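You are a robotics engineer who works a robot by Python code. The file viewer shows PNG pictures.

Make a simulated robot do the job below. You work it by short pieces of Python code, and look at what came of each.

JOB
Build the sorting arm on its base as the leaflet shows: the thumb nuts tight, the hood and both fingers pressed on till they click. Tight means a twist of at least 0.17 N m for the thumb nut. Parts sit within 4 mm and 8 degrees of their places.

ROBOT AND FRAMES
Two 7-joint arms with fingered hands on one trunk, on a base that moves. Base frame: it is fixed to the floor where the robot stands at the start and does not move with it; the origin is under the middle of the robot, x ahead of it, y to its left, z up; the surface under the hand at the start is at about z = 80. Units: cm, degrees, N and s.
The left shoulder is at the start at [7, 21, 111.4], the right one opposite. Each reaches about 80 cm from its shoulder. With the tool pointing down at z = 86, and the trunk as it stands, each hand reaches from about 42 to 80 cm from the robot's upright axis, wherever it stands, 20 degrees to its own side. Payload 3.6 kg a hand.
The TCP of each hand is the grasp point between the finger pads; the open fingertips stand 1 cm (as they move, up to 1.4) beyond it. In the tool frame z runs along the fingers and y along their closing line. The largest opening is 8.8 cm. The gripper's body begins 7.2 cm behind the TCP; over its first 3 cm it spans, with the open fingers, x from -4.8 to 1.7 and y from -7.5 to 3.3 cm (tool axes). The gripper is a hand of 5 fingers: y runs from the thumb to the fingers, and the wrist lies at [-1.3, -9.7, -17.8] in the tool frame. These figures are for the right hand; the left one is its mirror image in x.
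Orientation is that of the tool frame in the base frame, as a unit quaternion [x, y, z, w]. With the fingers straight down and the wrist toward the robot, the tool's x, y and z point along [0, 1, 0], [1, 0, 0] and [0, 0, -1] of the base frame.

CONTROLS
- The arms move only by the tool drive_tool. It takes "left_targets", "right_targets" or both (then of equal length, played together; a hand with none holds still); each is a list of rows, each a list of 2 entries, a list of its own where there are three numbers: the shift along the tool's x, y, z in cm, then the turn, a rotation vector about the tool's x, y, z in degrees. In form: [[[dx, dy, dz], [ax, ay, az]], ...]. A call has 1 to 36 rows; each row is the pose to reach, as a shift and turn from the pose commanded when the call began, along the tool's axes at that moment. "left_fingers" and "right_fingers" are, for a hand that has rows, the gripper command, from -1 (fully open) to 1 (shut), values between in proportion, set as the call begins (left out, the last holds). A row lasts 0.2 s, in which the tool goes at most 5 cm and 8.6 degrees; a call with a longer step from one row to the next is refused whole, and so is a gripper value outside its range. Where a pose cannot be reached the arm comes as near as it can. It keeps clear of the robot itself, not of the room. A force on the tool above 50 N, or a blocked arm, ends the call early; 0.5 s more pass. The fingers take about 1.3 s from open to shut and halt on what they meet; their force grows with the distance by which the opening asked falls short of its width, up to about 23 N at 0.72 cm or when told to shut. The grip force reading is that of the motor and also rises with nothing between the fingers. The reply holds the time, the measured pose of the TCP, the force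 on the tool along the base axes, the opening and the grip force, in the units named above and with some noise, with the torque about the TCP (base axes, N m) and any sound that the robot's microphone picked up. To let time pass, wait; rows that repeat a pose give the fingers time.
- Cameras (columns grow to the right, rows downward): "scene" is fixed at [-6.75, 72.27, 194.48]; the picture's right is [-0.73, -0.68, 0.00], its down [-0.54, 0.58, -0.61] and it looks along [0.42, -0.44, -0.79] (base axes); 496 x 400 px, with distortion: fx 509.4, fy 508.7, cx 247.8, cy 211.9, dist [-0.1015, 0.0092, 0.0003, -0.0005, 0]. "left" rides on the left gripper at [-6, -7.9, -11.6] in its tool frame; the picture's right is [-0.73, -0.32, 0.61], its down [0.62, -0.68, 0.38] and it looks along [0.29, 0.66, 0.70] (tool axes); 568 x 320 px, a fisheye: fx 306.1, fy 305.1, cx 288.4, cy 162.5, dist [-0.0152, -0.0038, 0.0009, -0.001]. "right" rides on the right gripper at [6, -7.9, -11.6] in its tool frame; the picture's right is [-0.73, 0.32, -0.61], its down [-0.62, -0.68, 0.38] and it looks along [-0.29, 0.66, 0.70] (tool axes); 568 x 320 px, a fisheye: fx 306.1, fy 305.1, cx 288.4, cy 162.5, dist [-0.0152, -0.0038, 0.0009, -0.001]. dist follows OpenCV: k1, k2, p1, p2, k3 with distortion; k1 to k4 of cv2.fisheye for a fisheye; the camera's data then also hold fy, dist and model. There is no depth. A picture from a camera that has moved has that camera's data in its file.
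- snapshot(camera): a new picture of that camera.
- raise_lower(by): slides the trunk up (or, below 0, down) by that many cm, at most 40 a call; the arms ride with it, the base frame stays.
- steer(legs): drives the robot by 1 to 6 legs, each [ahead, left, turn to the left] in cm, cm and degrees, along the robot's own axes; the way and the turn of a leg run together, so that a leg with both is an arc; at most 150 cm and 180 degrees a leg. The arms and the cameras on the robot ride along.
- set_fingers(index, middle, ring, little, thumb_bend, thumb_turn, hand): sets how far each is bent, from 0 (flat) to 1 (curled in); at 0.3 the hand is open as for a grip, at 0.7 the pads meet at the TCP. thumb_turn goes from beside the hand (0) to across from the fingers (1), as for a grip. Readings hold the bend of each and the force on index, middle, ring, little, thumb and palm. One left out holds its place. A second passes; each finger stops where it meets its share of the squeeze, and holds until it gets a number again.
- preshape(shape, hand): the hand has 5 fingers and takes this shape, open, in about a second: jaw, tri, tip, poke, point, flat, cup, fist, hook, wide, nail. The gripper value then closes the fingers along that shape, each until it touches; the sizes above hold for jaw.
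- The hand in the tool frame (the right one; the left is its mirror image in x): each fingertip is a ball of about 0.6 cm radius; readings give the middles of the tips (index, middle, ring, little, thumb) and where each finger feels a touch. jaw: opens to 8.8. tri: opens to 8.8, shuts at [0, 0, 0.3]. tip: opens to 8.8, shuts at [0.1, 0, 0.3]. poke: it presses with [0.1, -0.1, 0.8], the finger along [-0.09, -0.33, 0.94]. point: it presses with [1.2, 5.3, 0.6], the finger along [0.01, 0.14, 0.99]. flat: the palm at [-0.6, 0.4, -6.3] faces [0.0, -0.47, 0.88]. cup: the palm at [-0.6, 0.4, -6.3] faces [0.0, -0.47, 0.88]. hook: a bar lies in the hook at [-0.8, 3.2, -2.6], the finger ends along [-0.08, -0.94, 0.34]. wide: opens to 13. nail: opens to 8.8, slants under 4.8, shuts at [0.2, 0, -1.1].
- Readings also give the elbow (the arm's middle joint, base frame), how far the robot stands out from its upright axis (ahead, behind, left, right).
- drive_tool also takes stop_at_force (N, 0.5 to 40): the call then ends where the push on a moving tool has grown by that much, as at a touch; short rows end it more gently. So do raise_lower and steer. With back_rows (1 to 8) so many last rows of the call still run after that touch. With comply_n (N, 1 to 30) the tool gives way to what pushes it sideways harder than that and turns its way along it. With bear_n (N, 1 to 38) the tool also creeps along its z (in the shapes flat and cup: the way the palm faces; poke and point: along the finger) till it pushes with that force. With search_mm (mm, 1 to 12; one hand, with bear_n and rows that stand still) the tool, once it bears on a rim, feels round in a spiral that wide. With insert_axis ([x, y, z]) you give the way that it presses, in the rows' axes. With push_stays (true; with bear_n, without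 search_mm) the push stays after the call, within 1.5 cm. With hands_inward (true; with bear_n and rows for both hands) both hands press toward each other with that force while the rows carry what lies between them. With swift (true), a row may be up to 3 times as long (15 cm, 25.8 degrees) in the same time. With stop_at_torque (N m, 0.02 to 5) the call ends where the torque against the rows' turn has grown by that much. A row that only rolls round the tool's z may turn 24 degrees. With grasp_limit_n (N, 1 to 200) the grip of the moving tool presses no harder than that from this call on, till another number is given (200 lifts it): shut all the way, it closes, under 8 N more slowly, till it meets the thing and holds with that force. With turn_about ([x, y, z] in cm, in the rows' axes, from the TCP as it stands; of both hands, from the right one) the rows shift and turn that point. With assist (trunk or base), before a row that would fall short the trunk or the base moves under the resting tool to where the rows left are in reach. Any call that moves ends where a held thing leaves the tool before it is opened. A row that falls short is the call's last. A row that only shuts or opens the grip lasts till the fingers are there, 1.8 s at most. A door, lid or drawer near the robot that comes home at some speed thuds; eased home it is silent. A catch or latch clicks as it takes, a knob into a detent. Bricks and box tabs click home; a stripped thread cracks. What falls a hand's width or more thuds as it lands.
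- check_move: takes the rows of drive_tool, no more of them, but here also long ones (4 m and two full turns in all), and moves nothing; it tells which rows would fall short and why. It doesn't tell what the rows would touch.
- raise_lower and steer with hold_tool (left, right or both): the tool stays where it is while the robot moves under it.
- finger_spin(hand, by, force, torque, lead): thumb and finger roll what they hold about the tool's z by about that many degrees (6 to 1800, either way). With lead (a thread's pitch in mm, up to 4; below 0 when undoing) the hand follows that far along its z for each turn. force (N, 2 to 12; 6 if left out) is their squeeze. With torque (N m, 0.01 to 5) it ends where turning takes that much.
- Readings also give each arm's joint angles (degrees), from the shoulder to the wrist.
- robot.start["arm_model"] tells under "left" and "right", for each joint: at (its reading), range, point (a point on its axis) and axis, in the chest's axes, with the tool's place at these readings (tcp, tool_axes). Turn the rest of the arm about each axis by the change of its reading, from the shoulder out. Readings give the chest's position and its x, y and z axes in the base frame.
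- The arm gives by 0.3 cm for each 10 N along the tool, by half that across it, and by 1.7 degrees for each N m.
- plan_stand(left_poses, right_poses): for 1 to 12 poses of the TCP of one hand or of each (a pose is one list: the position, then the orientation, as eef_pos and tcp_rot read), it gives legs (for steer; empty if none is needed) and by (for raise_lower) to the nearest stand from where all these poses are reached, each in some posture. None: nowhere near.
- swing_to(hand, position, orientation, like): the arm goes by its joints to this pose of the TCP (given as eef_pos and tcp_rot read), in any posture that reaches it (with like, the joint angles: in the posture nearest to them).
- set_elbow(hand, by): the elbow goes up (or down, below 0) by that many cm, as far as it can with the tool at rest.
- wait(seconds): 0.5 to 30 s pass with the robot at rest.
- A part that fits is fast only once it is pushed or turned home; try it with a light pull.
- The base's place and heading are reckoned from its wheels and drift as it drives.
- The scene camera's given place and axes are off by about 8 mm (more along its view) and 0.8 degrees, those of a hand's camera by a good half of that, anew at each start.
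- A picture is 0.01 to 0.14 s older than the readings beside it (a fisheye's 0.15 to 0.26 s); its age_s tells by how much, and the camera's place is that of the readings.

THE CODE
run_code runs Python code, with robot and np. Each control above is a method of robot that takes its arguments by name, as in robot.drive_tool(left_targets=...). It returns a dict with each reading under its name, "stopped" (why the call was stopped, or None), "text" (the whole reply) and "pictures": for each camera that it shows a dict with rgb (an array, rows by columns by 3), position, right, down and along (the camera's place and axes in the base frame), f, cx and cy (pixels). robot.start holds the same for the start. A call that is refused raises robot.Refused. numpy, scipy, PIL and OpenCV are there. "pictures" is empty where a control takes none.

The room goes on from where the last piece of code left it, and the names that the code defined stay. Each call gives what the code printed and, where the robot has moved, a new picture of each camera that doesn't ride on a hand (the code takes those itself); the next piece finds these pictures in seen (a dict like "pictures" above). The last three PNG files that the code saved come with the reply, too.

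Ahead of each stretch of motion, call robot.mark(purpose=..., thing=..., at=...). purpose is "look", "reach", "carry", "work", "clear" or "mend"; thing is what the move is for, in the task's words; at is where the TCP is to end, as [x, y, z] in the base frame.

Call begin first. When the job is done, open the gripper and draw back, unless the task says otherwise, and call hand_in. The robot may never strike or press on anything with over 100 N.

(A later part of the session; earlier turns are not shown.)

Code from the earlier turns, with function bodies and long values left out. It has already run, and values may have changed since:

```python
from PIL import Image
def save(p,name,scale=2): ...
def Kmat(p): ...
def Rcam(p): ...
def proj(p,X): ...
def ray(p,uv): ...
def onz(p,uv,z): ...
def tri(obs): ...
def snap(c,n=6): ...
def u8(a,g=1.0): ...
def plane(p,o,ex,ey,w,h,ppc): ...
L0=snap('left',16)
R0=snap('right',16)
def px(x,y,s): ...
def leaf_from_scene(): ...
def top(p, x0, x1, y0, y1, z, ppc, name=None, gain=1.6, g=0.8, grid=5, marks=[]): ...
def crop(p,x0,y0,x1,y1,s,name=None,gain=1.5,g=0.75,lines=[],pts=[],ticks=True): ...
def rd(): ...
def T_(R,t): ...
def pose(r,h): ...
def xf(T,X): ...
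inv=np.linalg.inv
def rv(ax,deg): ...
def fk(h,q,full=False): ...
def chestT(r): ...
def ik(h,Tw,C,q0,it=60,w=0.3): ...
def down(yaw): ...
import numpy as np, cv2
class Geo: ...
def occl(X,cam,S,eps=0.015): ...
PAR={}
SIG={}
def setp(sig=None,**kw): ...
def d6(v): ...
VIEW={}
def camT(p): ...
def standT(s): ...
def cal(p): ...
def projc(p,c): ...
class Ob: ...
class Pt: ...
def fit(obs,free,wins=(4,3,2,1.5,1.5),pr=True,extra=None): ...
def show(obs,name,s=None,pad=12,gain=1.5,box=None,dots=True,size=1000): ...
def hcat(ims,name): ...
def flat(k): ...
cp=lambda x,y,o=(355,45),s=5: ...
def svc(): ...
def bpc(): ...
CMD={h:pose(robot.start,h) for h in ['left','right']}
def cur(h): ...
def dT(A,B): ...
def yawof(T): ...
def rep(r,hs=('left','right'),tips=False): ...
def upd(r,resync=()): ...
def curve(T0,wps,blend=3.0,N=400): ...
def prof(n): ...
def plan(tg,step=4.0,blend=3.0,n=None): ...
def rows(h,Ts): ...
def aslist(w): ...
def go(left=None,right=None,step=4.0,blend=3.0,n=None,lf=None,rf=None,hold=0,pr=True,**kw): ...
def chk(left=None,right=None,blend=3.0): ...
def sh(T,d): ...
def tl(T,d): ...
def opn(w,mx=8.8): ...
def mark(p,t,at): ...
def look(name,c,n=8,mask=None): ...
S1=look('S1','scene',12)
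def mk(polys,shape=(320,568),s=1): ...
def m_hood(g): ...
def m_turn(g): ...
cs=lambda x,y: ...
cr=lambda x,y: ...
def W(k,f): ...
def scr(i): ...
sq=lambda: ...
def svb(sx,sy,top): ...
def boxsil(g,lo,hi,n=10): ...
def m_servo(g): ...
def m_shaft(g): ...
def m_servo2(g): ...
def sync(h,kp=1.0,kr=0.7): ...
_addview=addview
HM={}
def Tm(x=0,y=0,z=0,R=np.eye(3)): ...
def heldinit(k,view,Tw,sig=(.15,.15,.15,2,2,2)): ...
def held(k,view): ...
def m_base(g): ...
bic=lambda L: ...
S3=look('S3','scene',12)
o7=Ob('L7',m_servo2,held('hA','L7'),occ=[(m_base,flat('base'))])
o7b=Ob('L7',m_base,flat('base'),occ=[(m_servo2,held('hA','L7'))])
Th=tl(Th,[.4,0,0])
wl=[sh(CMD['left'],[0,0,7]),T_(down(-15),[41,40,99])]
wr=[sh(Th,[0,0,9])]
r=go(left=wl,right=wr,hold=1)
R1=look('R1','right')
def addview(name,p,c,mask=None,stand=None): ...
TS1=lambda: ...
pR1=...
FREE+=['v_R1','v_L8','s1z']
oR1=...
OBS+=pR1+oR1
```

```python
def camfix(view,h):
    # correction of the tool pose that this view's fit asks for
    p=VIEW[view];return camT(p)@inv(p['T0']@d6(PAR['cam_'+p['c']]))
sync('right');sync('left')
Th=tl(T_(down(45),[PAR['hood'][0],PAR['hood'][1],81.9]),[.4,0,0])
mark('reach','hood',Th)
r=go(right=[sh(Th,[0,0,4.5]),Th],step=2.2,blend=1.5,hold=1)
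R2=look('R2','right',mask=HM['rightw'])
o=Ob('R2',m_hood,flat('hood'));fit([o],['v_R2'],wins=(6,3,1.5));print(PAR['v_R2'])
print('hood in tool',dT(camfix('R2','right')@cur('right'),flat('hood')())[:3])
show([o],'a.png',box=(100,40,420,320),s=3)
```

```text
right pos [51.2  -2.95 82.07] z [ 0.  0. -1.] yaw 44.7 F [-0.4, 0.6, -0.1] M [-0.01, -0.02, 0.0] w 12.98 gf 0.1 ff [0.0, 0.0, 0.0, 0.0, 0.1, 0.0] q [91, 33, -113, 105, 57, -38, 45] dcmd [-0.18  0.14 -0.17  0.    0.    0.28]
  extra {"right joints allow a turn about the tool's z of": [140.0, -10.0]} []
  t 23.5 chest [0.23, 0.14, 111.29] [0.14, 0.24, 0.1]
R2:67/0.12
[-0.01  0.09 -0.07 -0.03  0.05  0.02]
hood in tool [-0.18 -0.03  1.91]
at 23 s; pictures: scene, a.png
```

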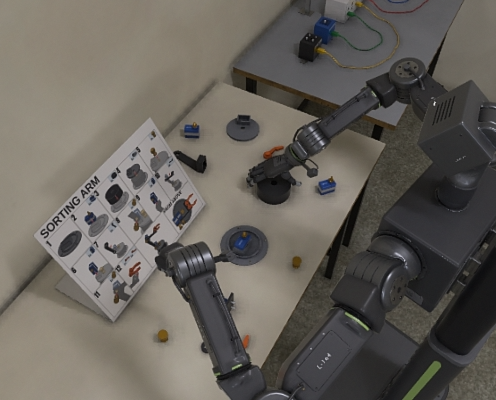

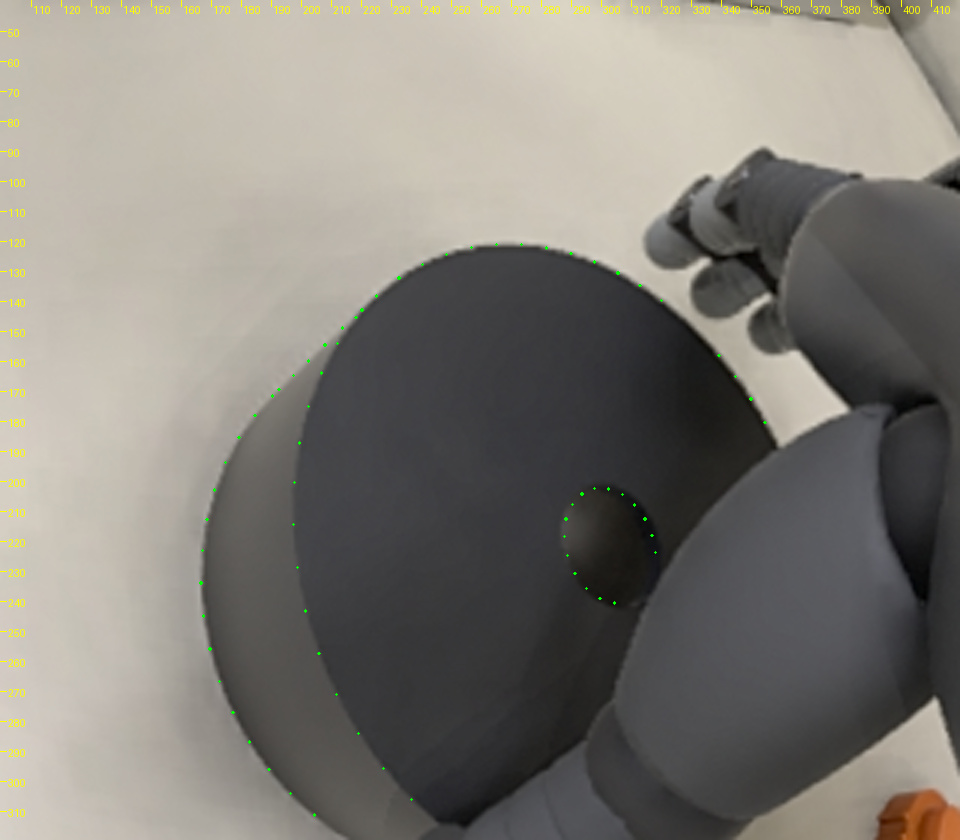

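```python
sync('right');OBS+=[o];FREE+=['v_R2']
r=go(right=CMD['right'],rf=1.0,n=1,grasp_limit_n=20);rep(r,['right'],True)
HM['rightw2']=mk([[(560,300),(700,170),(800,190),(1136,330),(1136,640),(420,640),(440,590),(570,540),(610,490),(700,380),(640,370)]],s=2)
R3=look('R3','right',mask=HM['rightw2'])
heldinit('hH','R3',flat('hood')(),sig=(.3,.3,.3,2,2,1e-3))
o=Ob('R3',m_hood,held('hH','R3'));fit([o],['hH'],wins=(6,3,1.5))
show([o],'a.png',box=(100,40,420,320),s=3)
```

```text
right pos [51.13 -2.84 82.09] z [ 0.  0. -1.] yaw 44.7 F [-0.6, -1.2, 3.0] M [0.0, 0.05, 0.0] w 9.77 gf 20.1 ff [7.1, 5.0, 0.0, 0.0, 14.0, 0.0] q [92, 33, -113, 105, 58, -38, 45] dcmd [ 0.13  0.03 -0.02  0.    0.    0.09]
  extra {'left_mean force': [0.03, 0.01, -0.02], 'right_mean force': [0.11, -0.16, 0.56], 'right_touch': [[0.63, 4.36, -1.65], [-0.92, 4.45, 0.23], None, None, [0.01, -5.07, -1.45]], "right joints allow a turn about the tool's z of": [140.0, -10.0]} []
  t 25.5 chest [0.19, 0.15, 111.3] [0.14, 0.24, 0.1]
right pos [51.13 -2.84 82.09] z [ 0.  0. -1.] yaw 44.7 F [-0.6, -1.2, 3.0] M [0.0, 0.05, 0.0] w 9.77 gf 20.1 ff [7.1, 5.0, 0.0, 0.0, 14.0, 0.0] q [92, 33, -113, 105, 58, -38, 45] dcmd [ 0.13  0.03 -0.02  0.    0.    0.09]
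  tips [[0.51, 4.93, 0.03], [-0.89, 4.74, 0.36], [-2.27, 4.7, 0.05], [-3.63, 4.58, -1.49], [0.1, -5.53, -0.27]] [0.33, 0.32, 0.33, 0.33, 0.04, 0.98]
  extra {'left_mean force': [0.03, 0.01, -0.02], 'right_mean force': [0.11, -0.16, 0.56], 'right_touch': [[0.63, 4.36, -1.65], [-0.92, 4.45, 0.23], None, None, [0.01, -5.07, -1.45]], "right joints allow a turn about the tool's z of": [140.0, -10.0]} []
  t 25.5 chest [0.19, 0.15, 111.3] [0.14, 0.24, 0.1]
R3:56/0.14
  hH [-0.29 -0.13  0.31 -0.16  0.07  0.  ] +- [0.02 0.03 0.05 0.35 0.2  0.  ]
at 26 s; pictures: scene, a.png
```

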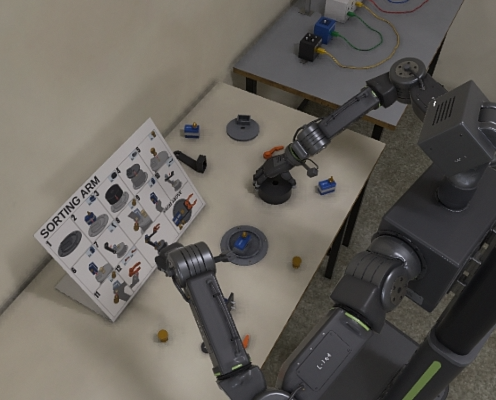

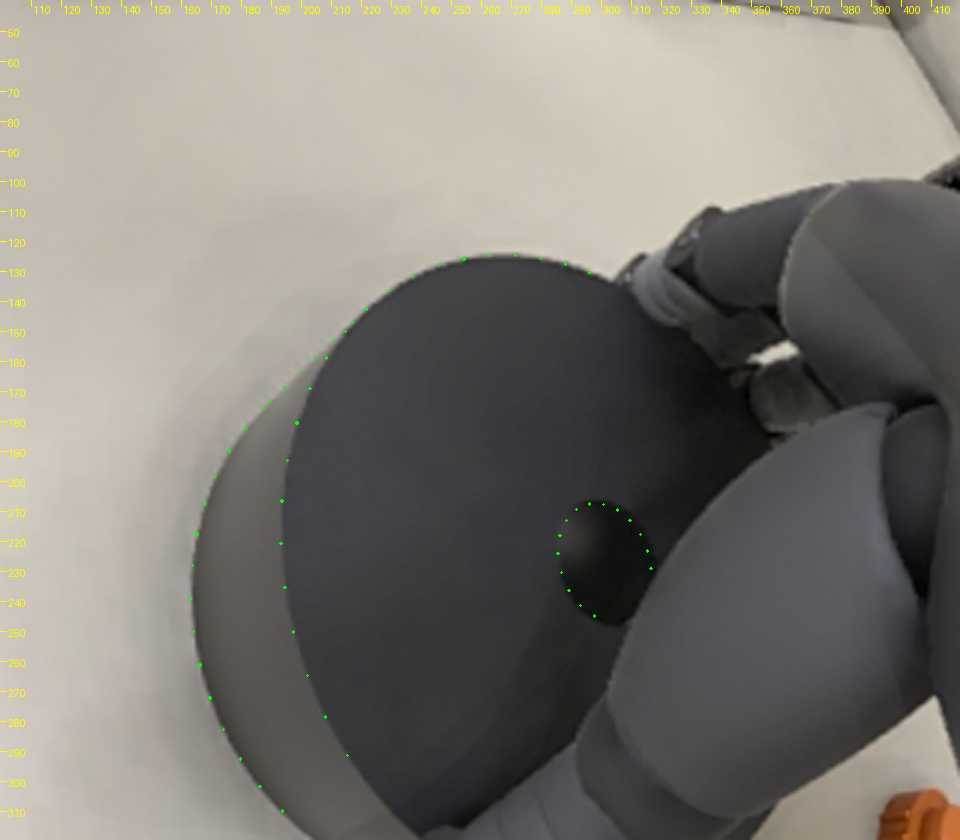

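```python
sync('right')
Tw=held('hH','R3')()
def Thood(z,dx=0,dy=0): return T_(np.eye(3),Tm(dx,dy,z)[:3,3])
G=inv(Tw)@CMD['right']
wr=[sh(CMD['right'],[0,0,8]),Thood(8.3)@G,Thood(2.7)@G]
chk(right=wr)
mark('carry','hood',Thood(.3)@G)
r=go(right=wr,step=3,blend=2,hold=1)
R4=look('R4','right',mask=HM['rightw2']);L9=look('L9','left',mask=HM['left'])
Th_=held('hH','R4')
oo=[Ob('R4',m_hood,Th_),Ob('R4',m_base,flat('base'),occ=[(m_hood,Th_)]),Ob('L9',m_hood,Th_),Ob('L9',m_base,flat('base'),occ=[(m_hood,Th_),(m_servo2,TS1)])]
hcat([show(oo[:2],None,size=800),show(oo[2:],None,size=800)],'a.png')
```

```text
every row is in reach
right fingertips at the last pose, as now bent (base frame): [[47.7, 20.6, 84.4], [48.7, 19.5, 84.1], [49.6, 18.5, 84.3], [50.4, 17.5, 85.9], [40.6, 12.9, 84.6]]
right pos [44.65 16.8  84.37] z [-0.    0.01 -1.  ] yaw 45.3 F [-0.3, -0.1, -1.4] M [0.02, 0.0, 0.01] w 9.2 gf 20.0 ff [21.6, 9.2, 1.0, 0.0, 30.6, 0.0] q [91, 2, -108, 96, 53, -51, 67] dcmd [ 0.05 -0.17  0.11 -0.17  0.32 -0.59]
  extra {'right_touch': [[0.56, 4.19, -1.08], [-0.79, 4.11, 0.37], [-2.12, 4.07, 0.11], None, [0.06, -5.25, -1.44]], "right joints allow a turn about the tool's z of": [70.0, -30.0]} []
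  t 29.0 chest [0.24, 0.17, 111.45] [0.14, 0.24, 0.1]
at 29 s; pictures: scene, a.png
```

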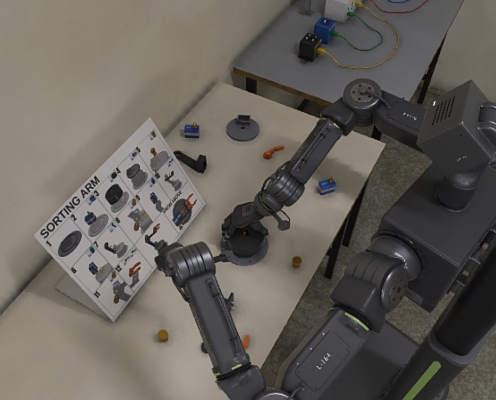

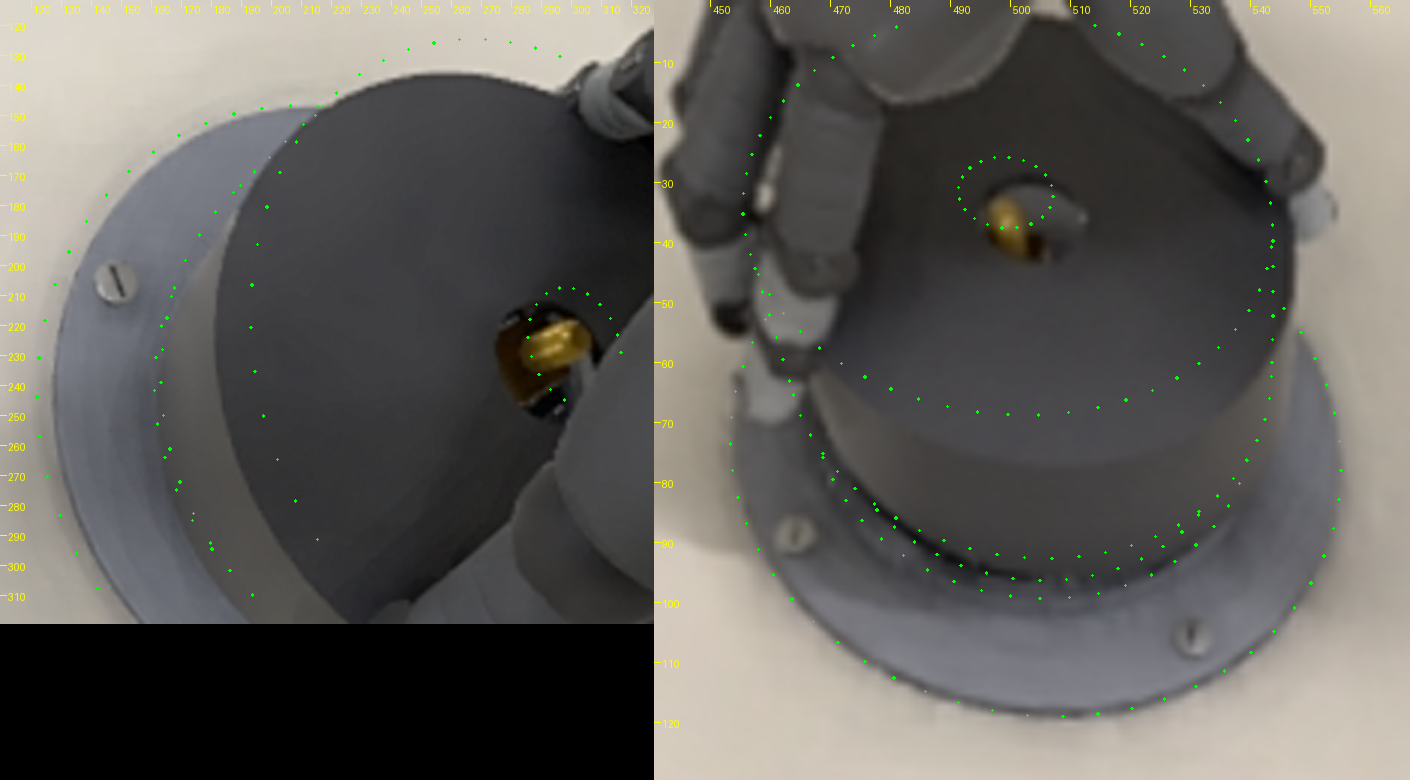

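```python
SIG['hH']=np.array([1,1,1,8,8,1e-3])
L9['mask']=mk([[(440,0),(568,0),(568,42),(545,42),(530,25),(505,8),(498,20),(480,20),(476,52),(466,72),(440,72)]])|HM['left']
R4['mask']=mk([[(298,135),(350,85),(400,95),(568,165),(568,320),(225,320),(240,305),(275,275),(305,235),(350,185),(300,160)]])
pp=[Pt('R4',lambda:xf(Th_(),[0,0,PAR['hd'][1]]),[292,231]),Pt('L9',lambda:xf(Th_(),[0,0,PAR['hd'][1]]),[504,36]),Pt('R4',scr(2),[148,206]),Pt('L9',scr(1),[464,89]),Pt('L9',scr(2),[530,106])]
print([np.round(o.res(),1) for o in pp]); print([proj(cal('R4'),scr(i)()) for i in range(4)])
```

```text
[array([ 9.8, -4.2]), array([-4.8, -4.4]), array([-3.6, -0.3]), array([ 0.4, -0.2]), array([-0.2, -0.6])]
[array([[308.99, 273.96]]), array([[255.46, 166.92]]), array([[144.43, 205.74]]), array([[213.82, 341.77]])]
at 29 s; pictures: none, as the robot has not moved
```

```python
SIG['v_R4']=np.array([.15,.15,.15,.25,.25,.25])
fit(pp,['hH','v_R4','v_L9'],wins=(1,))
fit(pp+oo,['hH','v_R4','v_L9'],wins=(7,5,3,2,1.5))
print(PAR['v_R4'],PAR['v_L9']);print('hood vs place',dT(Thood(0),Th_()))
hcat([show(oo[:2],None,size=800),show(oo[2:],None,size=800)],'a.png')
```

```text
R4:2/0.01 L9:2/0.05 R4:2/0.03 L9:2/0.22 L9:2/0.19
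  hH [-0.49 -0.13  0.02  0.58 -2.11  0.  ] +- [0.48 0.48 0.13 7.04 7.05 0.  ]
R4:2/0.33 L9:2/0.43 R4:2/0.52 L9:2/0.29 L9:2/0.13 R4:54/0.25 R4:19/0.22 L9:65/0.28 L9:59/0.19
  hH [-0.28 -0.6  -0.14 -6.03 -3.02  0.  ] +- [0.03 0.03 0.03 0.41 0.36 0.  ]
[-0.16 -0.02 -0.12 -0.   -0.14  0.11] [-0.01 -0.02  0.   -0.01 -0.   -0.06]
hood vs place [-0.23 -0.55  1.93 -5.28 -2.88  0.24]
at 29 s; pictures: a.png
```

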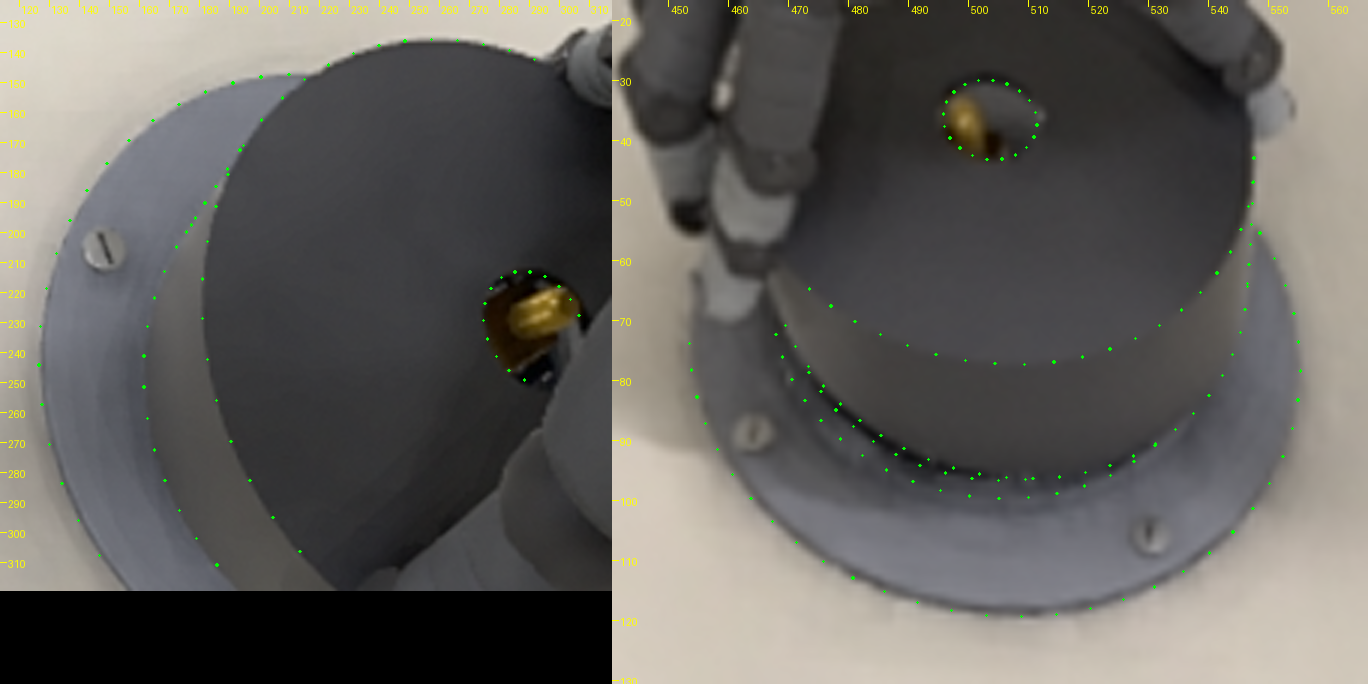

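```python
sync('right')
G=inv(Th_())@CMD['right']
mark('carry','hood',Thood(.3)@G)
r=go(right=[Thood(1.7)@G,Thood(1.15)@G],step=1.0,blend=.5,hold=1,stop_at_force=4)
def hoodlook(rn,ln):
    global Th_,oo
    a=look(rn,'right',mask=R4['mask']);b=look(ln,'left',mask=L9['mask']);SIG['v_'+rn]=SIG['v_R4'].copy();PAR['v_'+rn]=PAR['v_R4'].copy()
    Th_=held('hH',rn)
    oo=[Ob(rn,m_hood,Th_),Ob(rn,m_base,flat('base'),occ=[(m_hood,Th_)]),Ob(ln,m_hood,Th_),Ob(ln,m_base,flat('base'),occ=[(m_hood,Th_),(m_servo2,TS1)])]
    fit(oo,['hH','v_'+rn,'v_'+ln],wins=(6,4,3,2,1.5));print('hood vs place',dT(Thood(0),Th_()))
    hcat([show(oo[:2],None,size=700),show(oo[2:],None,size=700)],'a.png')
hoodlook('R5','L10')
```

```text
right pos [45.07 17.21 83.66] z [-0.04  0.1  -0.99] yaw 44.8 F [-0.1, -0.2, -0.3] M [0.0, 0.01, -0.05] w 9.2 gf 19.7 ff [20.5, 9.3, 1.1, 0.1, 29.7, 0.0] q [89, 4, -108, 95, 52, -46, 68] dcmd [ 0.    0.1   0.   -0.21 -0.3   0.01]
  extra {'right_touch': [[0.56, 4.15, -1.19], [-0.79, 4.34, 0.43], [-2.11, 3.99, 0.17], None, [0.12, -5.34, -1.37]], "right joints allow a turn about the tool's z of": [80.0, -20.0]} []
  t 30.7 chest [0.35, 0.27, 111.49] [0.14, 0.24, 0.1]
R5:52/0.25 R5:17/0.31 L10:62/0.30 L10:35/0.14
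  hH [-0.25 -0.67 -0.06 -7.07 -3.57  0.  ] +- [0.03 0.03 0.05 0.45 0.32 0.  ]
hood vs place [ 0.09  0.01  1.29 -1.12 -0.81  0.07]
at 31 s; pictures: scene, a.png
```

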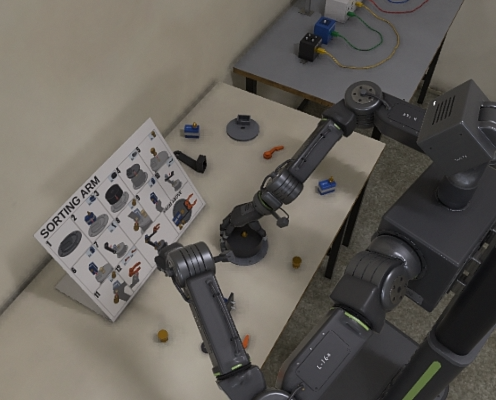

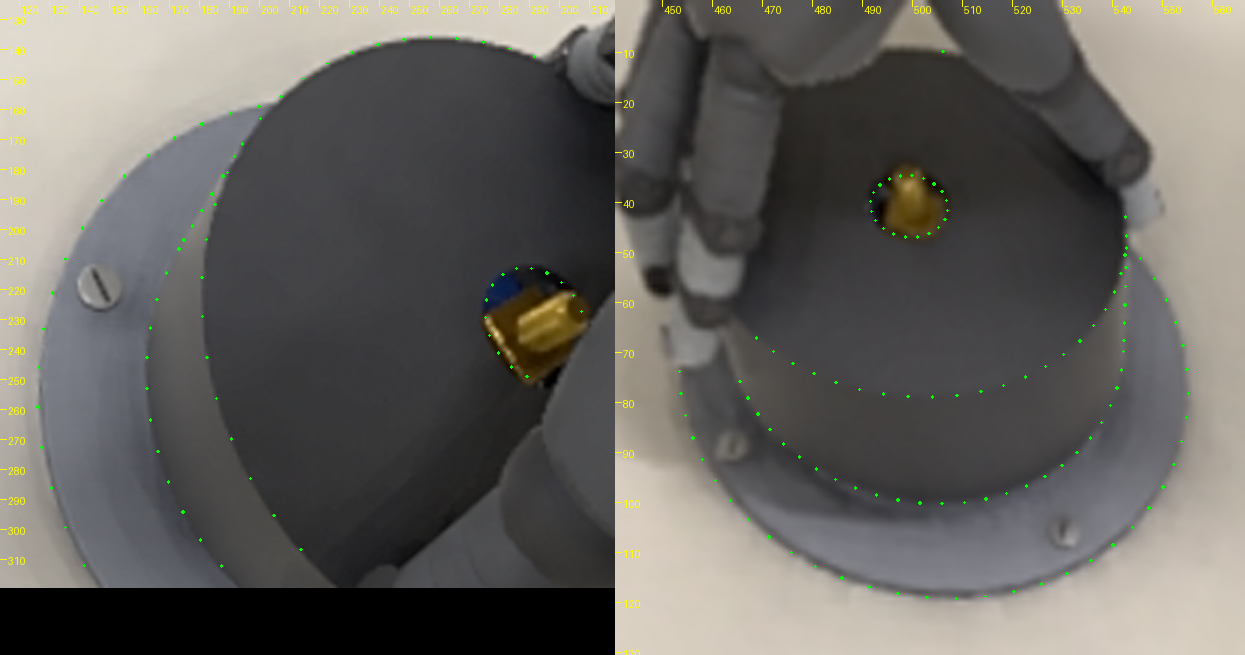

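```python
sync('right')
G=inv(Th_())@CMD['right']
mark('work','hood',Thood(.3)@G)
r=go(right=[Thood(1.0)@G,Thood(0.0)@G],step=.3,blend=.1,stop_at_force=4)
print('by hand',dT(Thood(0),cur('right')@inv(G)))
ax=(inv(CMD['right'])[:3,:3]@[0,0,-1.]).tolist()
r=go(right=CMD['right'],n=8,bear_n=20)
print('by hand',dT(Thood(0),cur('right')@inv(G)))
hoodlook('R6','L11')
```

```text
STOPPED: stopped in row 8 (right hand): the force on the tool changed by as much as was asked; the commanded pose now lies on the row's line, as far along as the tool got
right pos [44.83 17.06 82.99] z [-0.07  0.12 -0.99] yaw 44.9 F [0.4, -0.9, -2.2] M [0.05, -0.01, 0.05] w 9.28 gf 19.6 ff [17.0, 10.2, 1.4, 0.0, 28.5, 0.1] q [87, 4, -108, 95, 51, -44, 68] dcmd [ 0.13 -0.17 -0.61  0.26  0.25 -0.16]
  extra {'right_touch': [[0.63, 4.2, -1.1], [-0.96, 4.13, 0.44], [-2.08, 3.96, 0.17], None, [0.1, -5.28, -1.34]], "right joints allow a turn about the tool's z of": [80.0, -20.0], 'heard': 'snap', 'stopped in row 8 (right hand)': "the force on the tool changed by as much as was asked; the commanded pose now lies on the row's line, as far along as the tool got"} []
  t 32.8 chest [0.35, 0.27, 111.48] [0.14, 0.24, 0.1]
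by hand [-0.19 -0.1   0.62  0.01  0.33  0.2 ]
right pos [44.73 17.12 82.73] z [-0.06  0.12 -0.99] yaw 44.8 F [-3.8, -6.2, 18.9] M [-0.09, 0.1, 0.11] w 9.19 gf 20.6 ff [17.6, 7.1, 1.4, 0.0, 33.5, 0.0] q [87, 4, -108, 94, 52, -44, 67] dcmd [ 0.08 -0.04  0.27 -0.19 -0.17 -0.02]
  extra {'left_mean force': [-0.04, -0.15, -0.03], 'right_mean force': [-2.56, -5.35, 16.05], 'right_touch': [[0.51, 4.23, -1.18], [-1.05, 4.16, 0.32], [-2.11, 4.04, 0.09], None, [0.24, -5.32, -1.59]], "right joints allow a turn about the tool's z of": [80.0, -20.0]} []
  t 34.7 chest [-0.03, 0.02, 111.58] [0.14, 0.24, 0.1]
by hand [-0.28 -0.04  0.35  0.02  0.08  0.19]
R6:51/0.19 R6:17/0.31 L11:66/0.27 L11:34/0.20
  hH [-0.2  -0.62  0.04 -6.44 -3.62  0.  ] +- [0.02 0.03 0.05 0.41 0.25 0.  ]
hood vs place [-0.05  0.07  0.33  0.47  0.25  0.21]
at 35 s; pictures: scene, a.png
```

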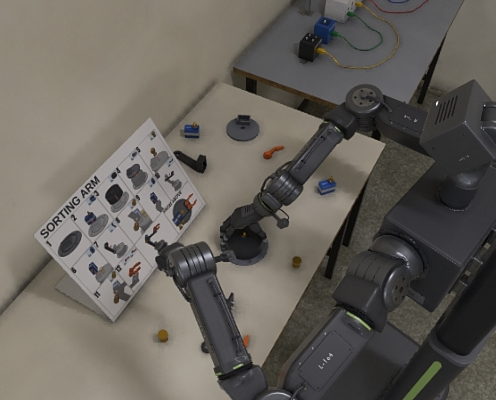

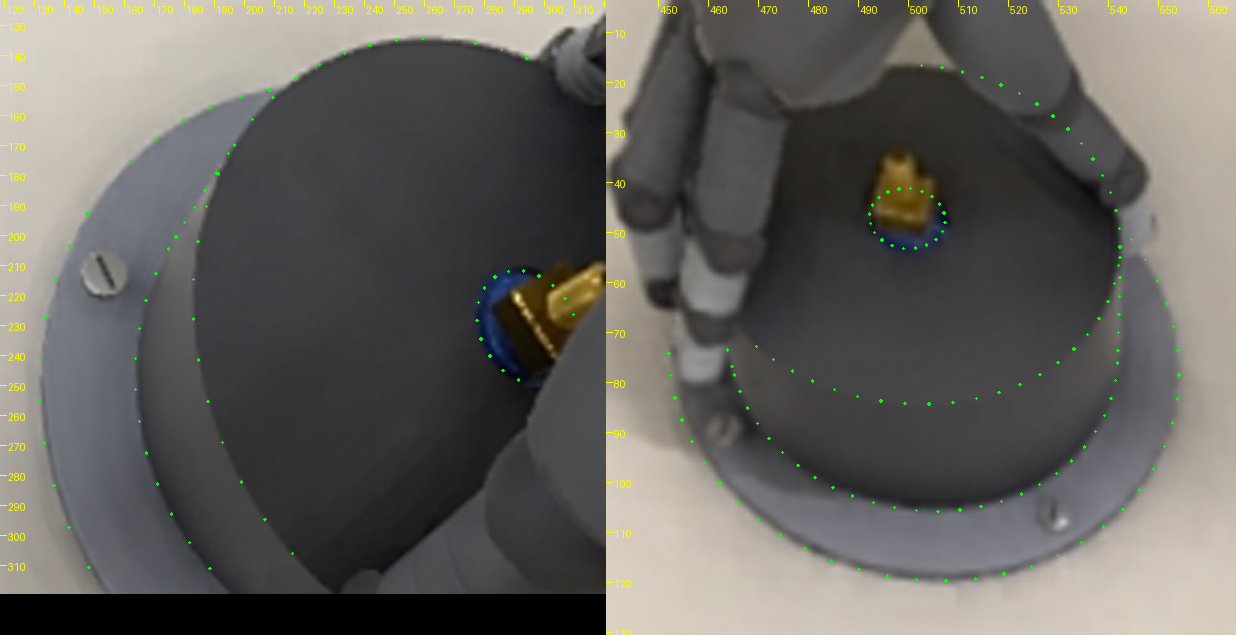

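```python
hcat([crop(S3,150,285,265,375,8),crop(S1,165,135,215,180,14)],'a.png')
hcat([crop(R0,135,88,195,158,12,gain=3),crop(L0,385,210,490,320,8,gain=2)],'b.png')
# leaflet panels from the closer views
def leafview(v,x0,y0,w,h,ppc):
    p=cal(v);BRw=PAR['lBR'];Xm=Tm()[:3,0];upv=Tm()[:3,1]*np.cos(np.radians(60))+np.array([0,0,1])*np.sin(np.radians(60))
    o=BRw-Xm*42+upv*29.7
    return Image.fromarray(u8(plane(p,o+Xm*x0-upv*y0,Xm,-upv,w,h,ppc)*1.4))
hcat([leafview('L1b',17,20,12,10,65),leafview('R1',29,20,13,10,65)],'c.png')
```

```text
at 35 s; pictures: a.png, b.png, c.png
```

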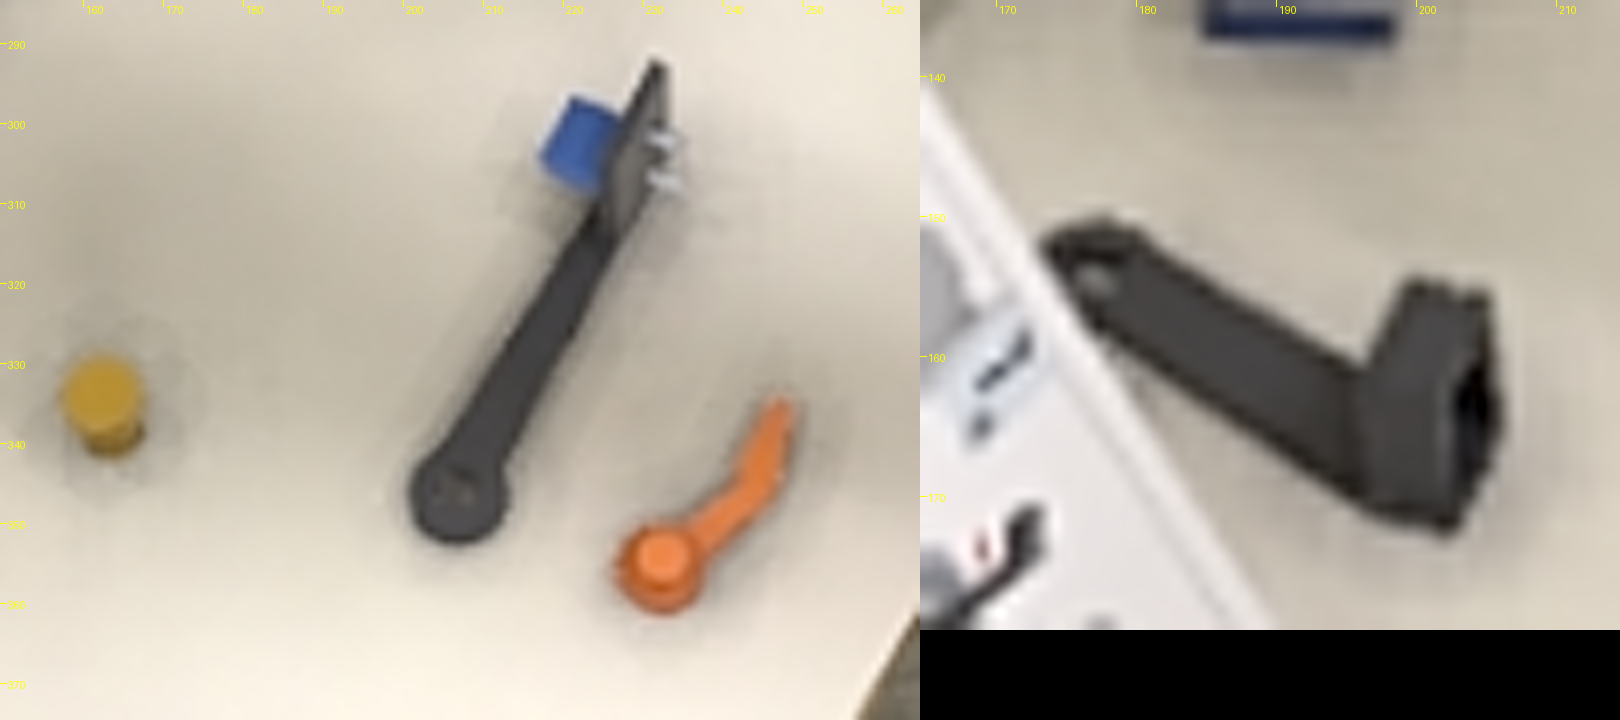

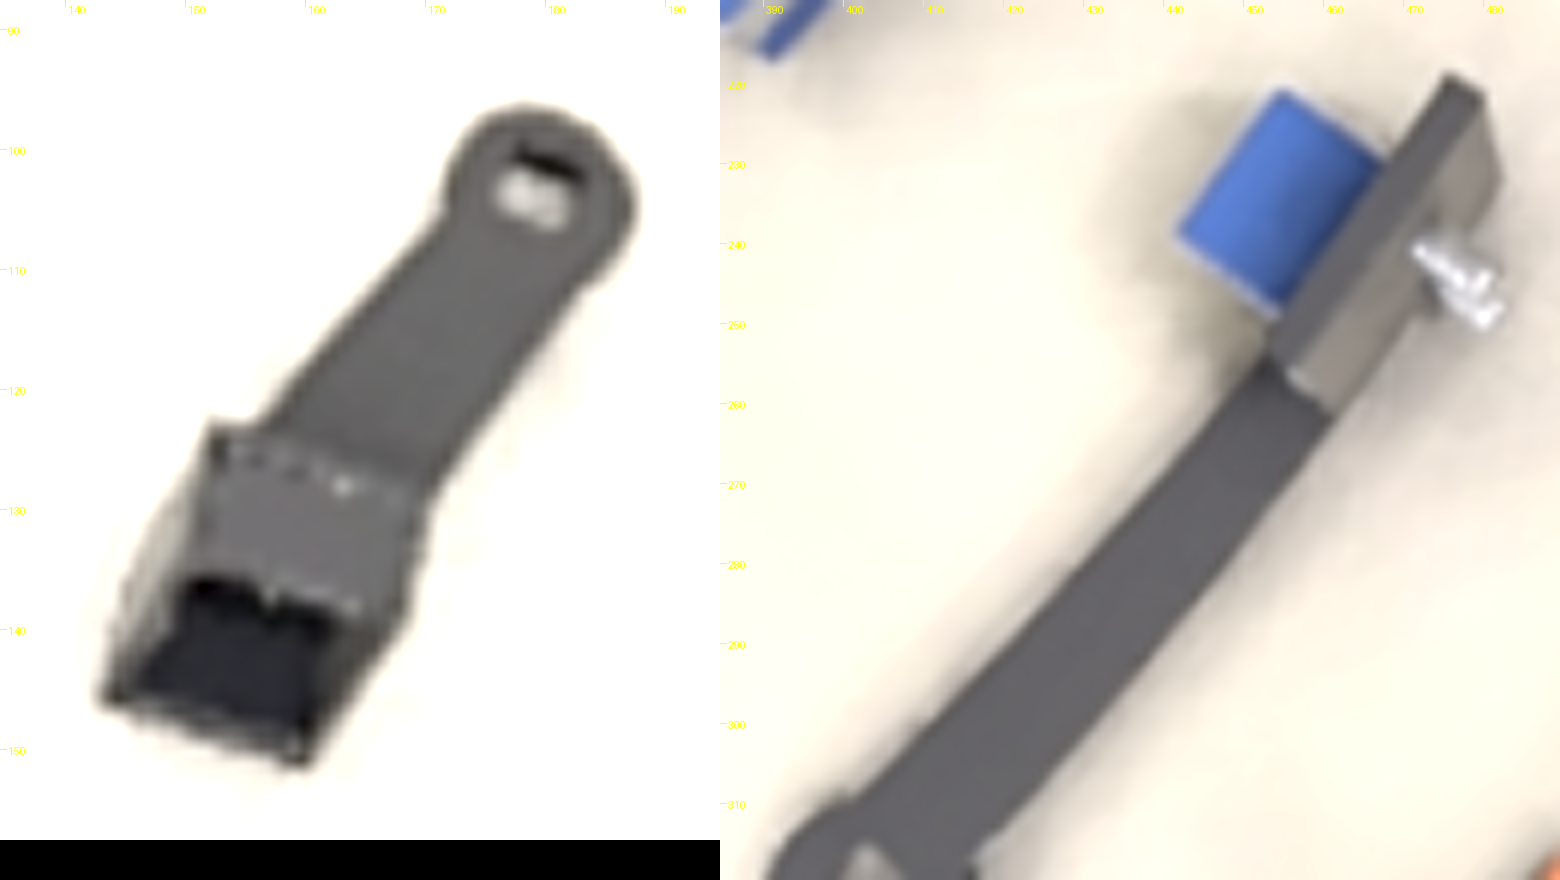

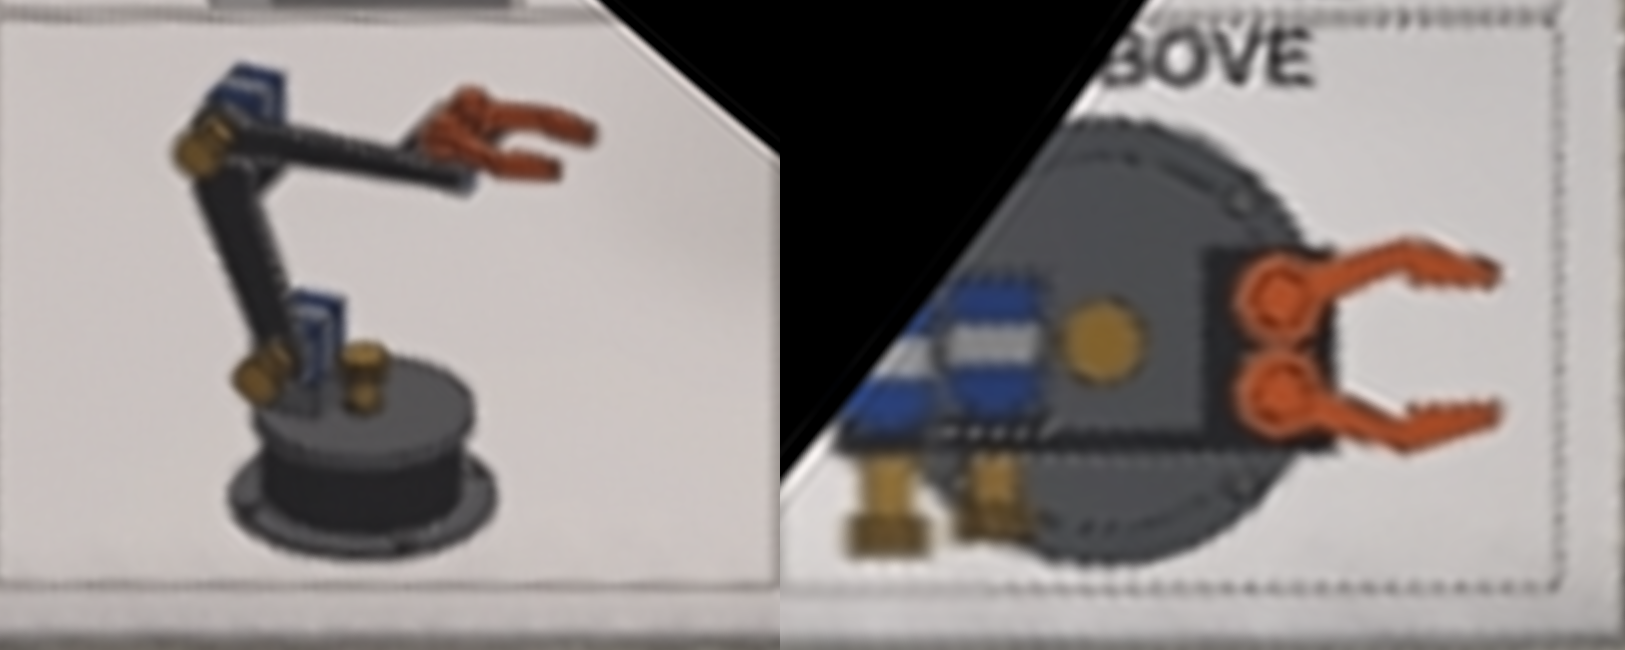

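```python
RL=T_(rv([1,0,0],90),[0,0,0])
def lying(k): return lambda:flat(k)()@RL
def W2(Tf,f): return lambda:xf(Tf(),f())
setp([.2,.1,.05,.2],uh=[1.5,.6,.6,1.2])   # hub r, thickness, hole half, bar half width
setp([1,.15,.3,1.5,1.5,.05],up=[-3,1.55,4.3,9,11,.3])  # pocket cx, half w, depth y, z0, z1, wall
setp([3,3,25],U=[82,8,-70])
def m_upper(g):
    R,t,a,b=PAR['uh'];cx,w,D,z0,z1,wl=PAR['up']
    g.cyl([0,0,0],R,0,t,ax='y',n=30,ns=0);g.rect([-a,-a],[a,a],t,'y',4);g.rect([-a,-a],[a,a],0,'y',4)
    g.box([cx-w,0,z0],[cx+w,D,z1],n=7);g.rect([cx-w+wl,PAR['uy'][0]],[cx+w-wl,D-wl],z1,n=7)
    d=np.array([cx,0,z0])/np.hypot(cx,z0);nn=np.array([d[2],0,-d[0]]);L=np.hypot(cx,z0)
    for s in (-1,1):
        for y in (0,t): g.seg(d*1.3+s*b*nn+[0,y,0],d*(L-.8)+s*b*nn+[0,y,0],12)
    for f in np.linspace(.1,.95,12): g.solid(d*L*f+[-b*.9,0,-.45],d*L*f+[b*.9,t,.45])
setp(.2,uy=[.5])
uc=lambda sx,top,zi:(lambda:[PAR['up'][0]+sx*PAR['up'][1],PAR['up'][2]*top,PAR['up'][3+zi]])
c1=lambda x,y:cp(x,y,(135,88),12);c2=lambda x,y:cp(x-920,y,(165,135),14)
TU=lying('U')
pU=[Pt('R0',W2(TU,lambda:[0,PAR['uh'][1],0]),c1(540,185)),Pt('R0',W2(TU,uc(-1,1,0)),c1(211,421)),Pt('R0',W2(TU,uc(1,1,1)),c1(408,622)),Pt('R0',W2(TU,uc(-1,0,1)),c1(98,703)),Pt('R0',W2(TU,uc(1,0,1)),c1(305,770)),
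    Pt('S1',W2(TU,lambda:[0,PAR['uh'][1],0]),c2(1095,262)),Pt('S1',W2(TU,uc(1,1,0)),c2(1410,275)),Pt('S1',W2(TU,uc(1,1,1)),c2(1490,288)),Pt('S1',W2(TU,uc(-1,0,1)),c2(1455,538))]
fit(pU,['U','up'],wins=(1,1))
oU=[Ob('R0',m_upper,TU),Ob('S1',m_upper,TU,w=.4)]
fit(pU+oU,['U','up','uh','uy'],wins=(2,1.2))
setp([.2,.1,.05,.2,.2],fh=[1.45,.6,.6,1.0,.7]);setp([1.5,1.5,.6,1,1],fp=[9.3,13,5.4,.2,.7]);setp([1.5,.4,.3,.5,.3,.4],fm=[11.3,2.7,1.1,1.9,1.3,1.2]);setp([3,3,20],F=[31,44,-77])
def m_fore(g):
    R,t,a,b0,b1=PAR['fh'];x0,x1,D,z0,z1=PAR['fp'];mx,my,mr,ml,ps,ph=PAR['fm']
    g.cyl([0,0,0],R,0,t,ax='y',n=30,ns=0);g.rect([-a,-a],[a,a],t,'y',4);g.rect([-a,-a],[a,a],0,'y',4)
    g.box([x0,0,z0],[x1,D,z1],n=8,nv=2);g.cyl([mx,my,0],mr,z0-ml,z0,caps=(1,0),n=24)
    zb=PAR['fz'][0]
    for s in (-1,1):
        for y in (0,t): g.seg([1.3,y,s*b0],[x0-.3,y,zb+s*b1],14)
    for f in np.linspace(.1,.95,12): w=(b0+(b1-b0)*f)*.95;g.solid([x0*f-.45,0,zb*f-w],[x0*f+.45,t,zb*f+w])
setp(.5,fz=[0])
TF=lying('F');c3=lambda x,y:cp(x,y,(150,285),8);c4=lambda x,y:cp(x-720,y,(385,210),8)
fc=lambda xi,top,zi:(lambda:[PAR['fp'][xi],PAR['fp'][2]*top,PAR['fp'][3+zi]])
peg=lambda s:(lambda:[PAR['fm'][0],PAR['fm'][1]+s*PAR['fm'][4],PAR['fp'][4]+PAR['fm'][5]])
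pF=[Pt('S3',W2(TF,lambda:[0,PAR['fh'][1],0]),c3(458,490)),Pt('S3',W2(TF,fc(1,1,1)),c3(666,63)),Pt('S3',W2(TF,peg(1)),c3(680,145)),Pt('S3',W2(TF,peg(-1)),c3(680,186)),
    Pt('L0',W2(TF,fc(1,1,0)),c4(1449,71)),Pt('L0',W2(TF,fc(1,1,1)),c4(1483,92)),Pt('L0',W2(TF,fc(0,1,0)),c4(1264,352)),Pt('L0',W2(TF,fc(0,1,1)),c4(1298,373)),Pt('L0',W2(TF,fc(1,0,1)),c4(1504,182)),Pt('L0',W2(TF,fc(0,0,1)),c4(1334,416)),Pt('L0',W2(TF,peg(1)),c4(1466,282)),Pt('L0',W2(TF,peg(-1)),c4(1494,318))]
fit(pF,['F','fp','fm'],wins=(1,1))
oF=[Ob('L0',m_fore,TF),Ob('S3',m_fore,TF,w=.4)]
fit(pF+oF,['F','fp','fm','fh','fz'],wins=(2.5,1.5,1.2))
hcat([show([o],None,size=520,pad=5,gain=2) for o in oU+oF],'a.png')
for n,uv in [('N1',cs(784,806)),('N2',cs(114,1172)),('N3',cs(859,246))]: print(n,onz(cal('S1'),uv,83))
print('finger L knob',onz(cal('S3'),c3(663,558),82),onz(cal('S3'),c3(781,400),81),'finger R',onz(cal('R0'),cr(836,1070),82),onz(cal('R0'),cr(990,1232),81))
print('legs',onz(cal('S1'),cs(940,890),0),onz(cal('S1'),cs(1028,728),0))
```

```text
R0:2/0.22 R0:2/0.10 R0:2/0.12 R0:2/0.08 R0:2/0.17 S1:2/0.45 S1:2/0.12 S1:2/0.41 S1:2/0.17
  U [ 82.27   6.23 -64.11] +- [0.1  0.08 1.32]
  up [-3.01  1.53  4.52  8.26 10.11  0.3 ] +- [0.24 0.04 0.11 0.16 0.12 0.05]
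R0:2/0.49 R0:2/0.08 R0:2/0.04 R0:2/0.11 R0:2/0.10 S1:2/0.53 S1:2/0.18 S1:2/0.49 S1:2/0.18 R0:154/0.26 S1:159/0.32
  U [ 82.2    6.15 -64.45] +- [0.08 0.03 0.93]
  up [-3.01  1.53  4.48  8.18 10.05  0.31] +- [0.16 0.02 0.08 0.11 0.09 0.04]
  uh [1.46 0.61 0.62 1.31] +- [0.03 0.08 0.04 0.03]
  uy [0.55] +- [0.17]
S3:2/0.02 S3:2/0.23 S3:2/0.43 S3:2/0.39 L0:2/0.16 L0:2/0.06 L0:2/0.17 L0:2/0.32 L0:2/0.23 L0:2/0.51 L0:2/0.74 L0:2/0.51
  F [ 31.23  43.56 -71.04] +- [0.12 0.12 0.61]
  fp [ 9.07 12.91  5.53  0.39  0.86] +- [0.12 0.13 0.19 0.17 0.17]
  fm [11.16  3.    1.1   1.9   1.5   1.09] +- [0.13 0.22 0.3  0.5  0.13 0.06]
S3:2/0.42 S3:2/0.21 S3:2/0.42 S3:2/0.40 L0:2/0.03 L0:2/0.07 L0:2/0.35 L0:2/0.50 L0:2/0.13 L0:2/0.61 L0:2/0.74 L0:2/0.51 L0:121/0.27 S3:159/0.27
  F [ 31.42  43.56 -71.09] +- [0.04 0.07 0.51]
  fp [ 8.98 12.84  5.57  0.53  1.04] +- [0.07 0.07 0.16 0.1  0.1 ]
  fm [11.1   3.    1.06  2.09  1.5   1.07] +- [0.08 0.21 0.09 0.08 0.13 0.05]
  fh [1.41 0.51 0.59 0.98 0.7 ] +- [0.05 0.09 0.05 0.04 0.04]
  fz [0.31] +- [0.09]
N1 [30.09 12.18 83.  ]
N2 [40.15 49.19 83.  ]
N3 [ 52.26 -22.09  83.  ]
finger L knob [25.03 41.3  82.  ] [26.16 35.06 81.  ] finger R [ 61.73 -12.47  82.  ] [ 60.58 -18.5   81.  ]
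legs [ 42.08 -35.26   0.  ] [ 46.54 -54.48   0.  ]
at 35 s; pictures: a.png
```

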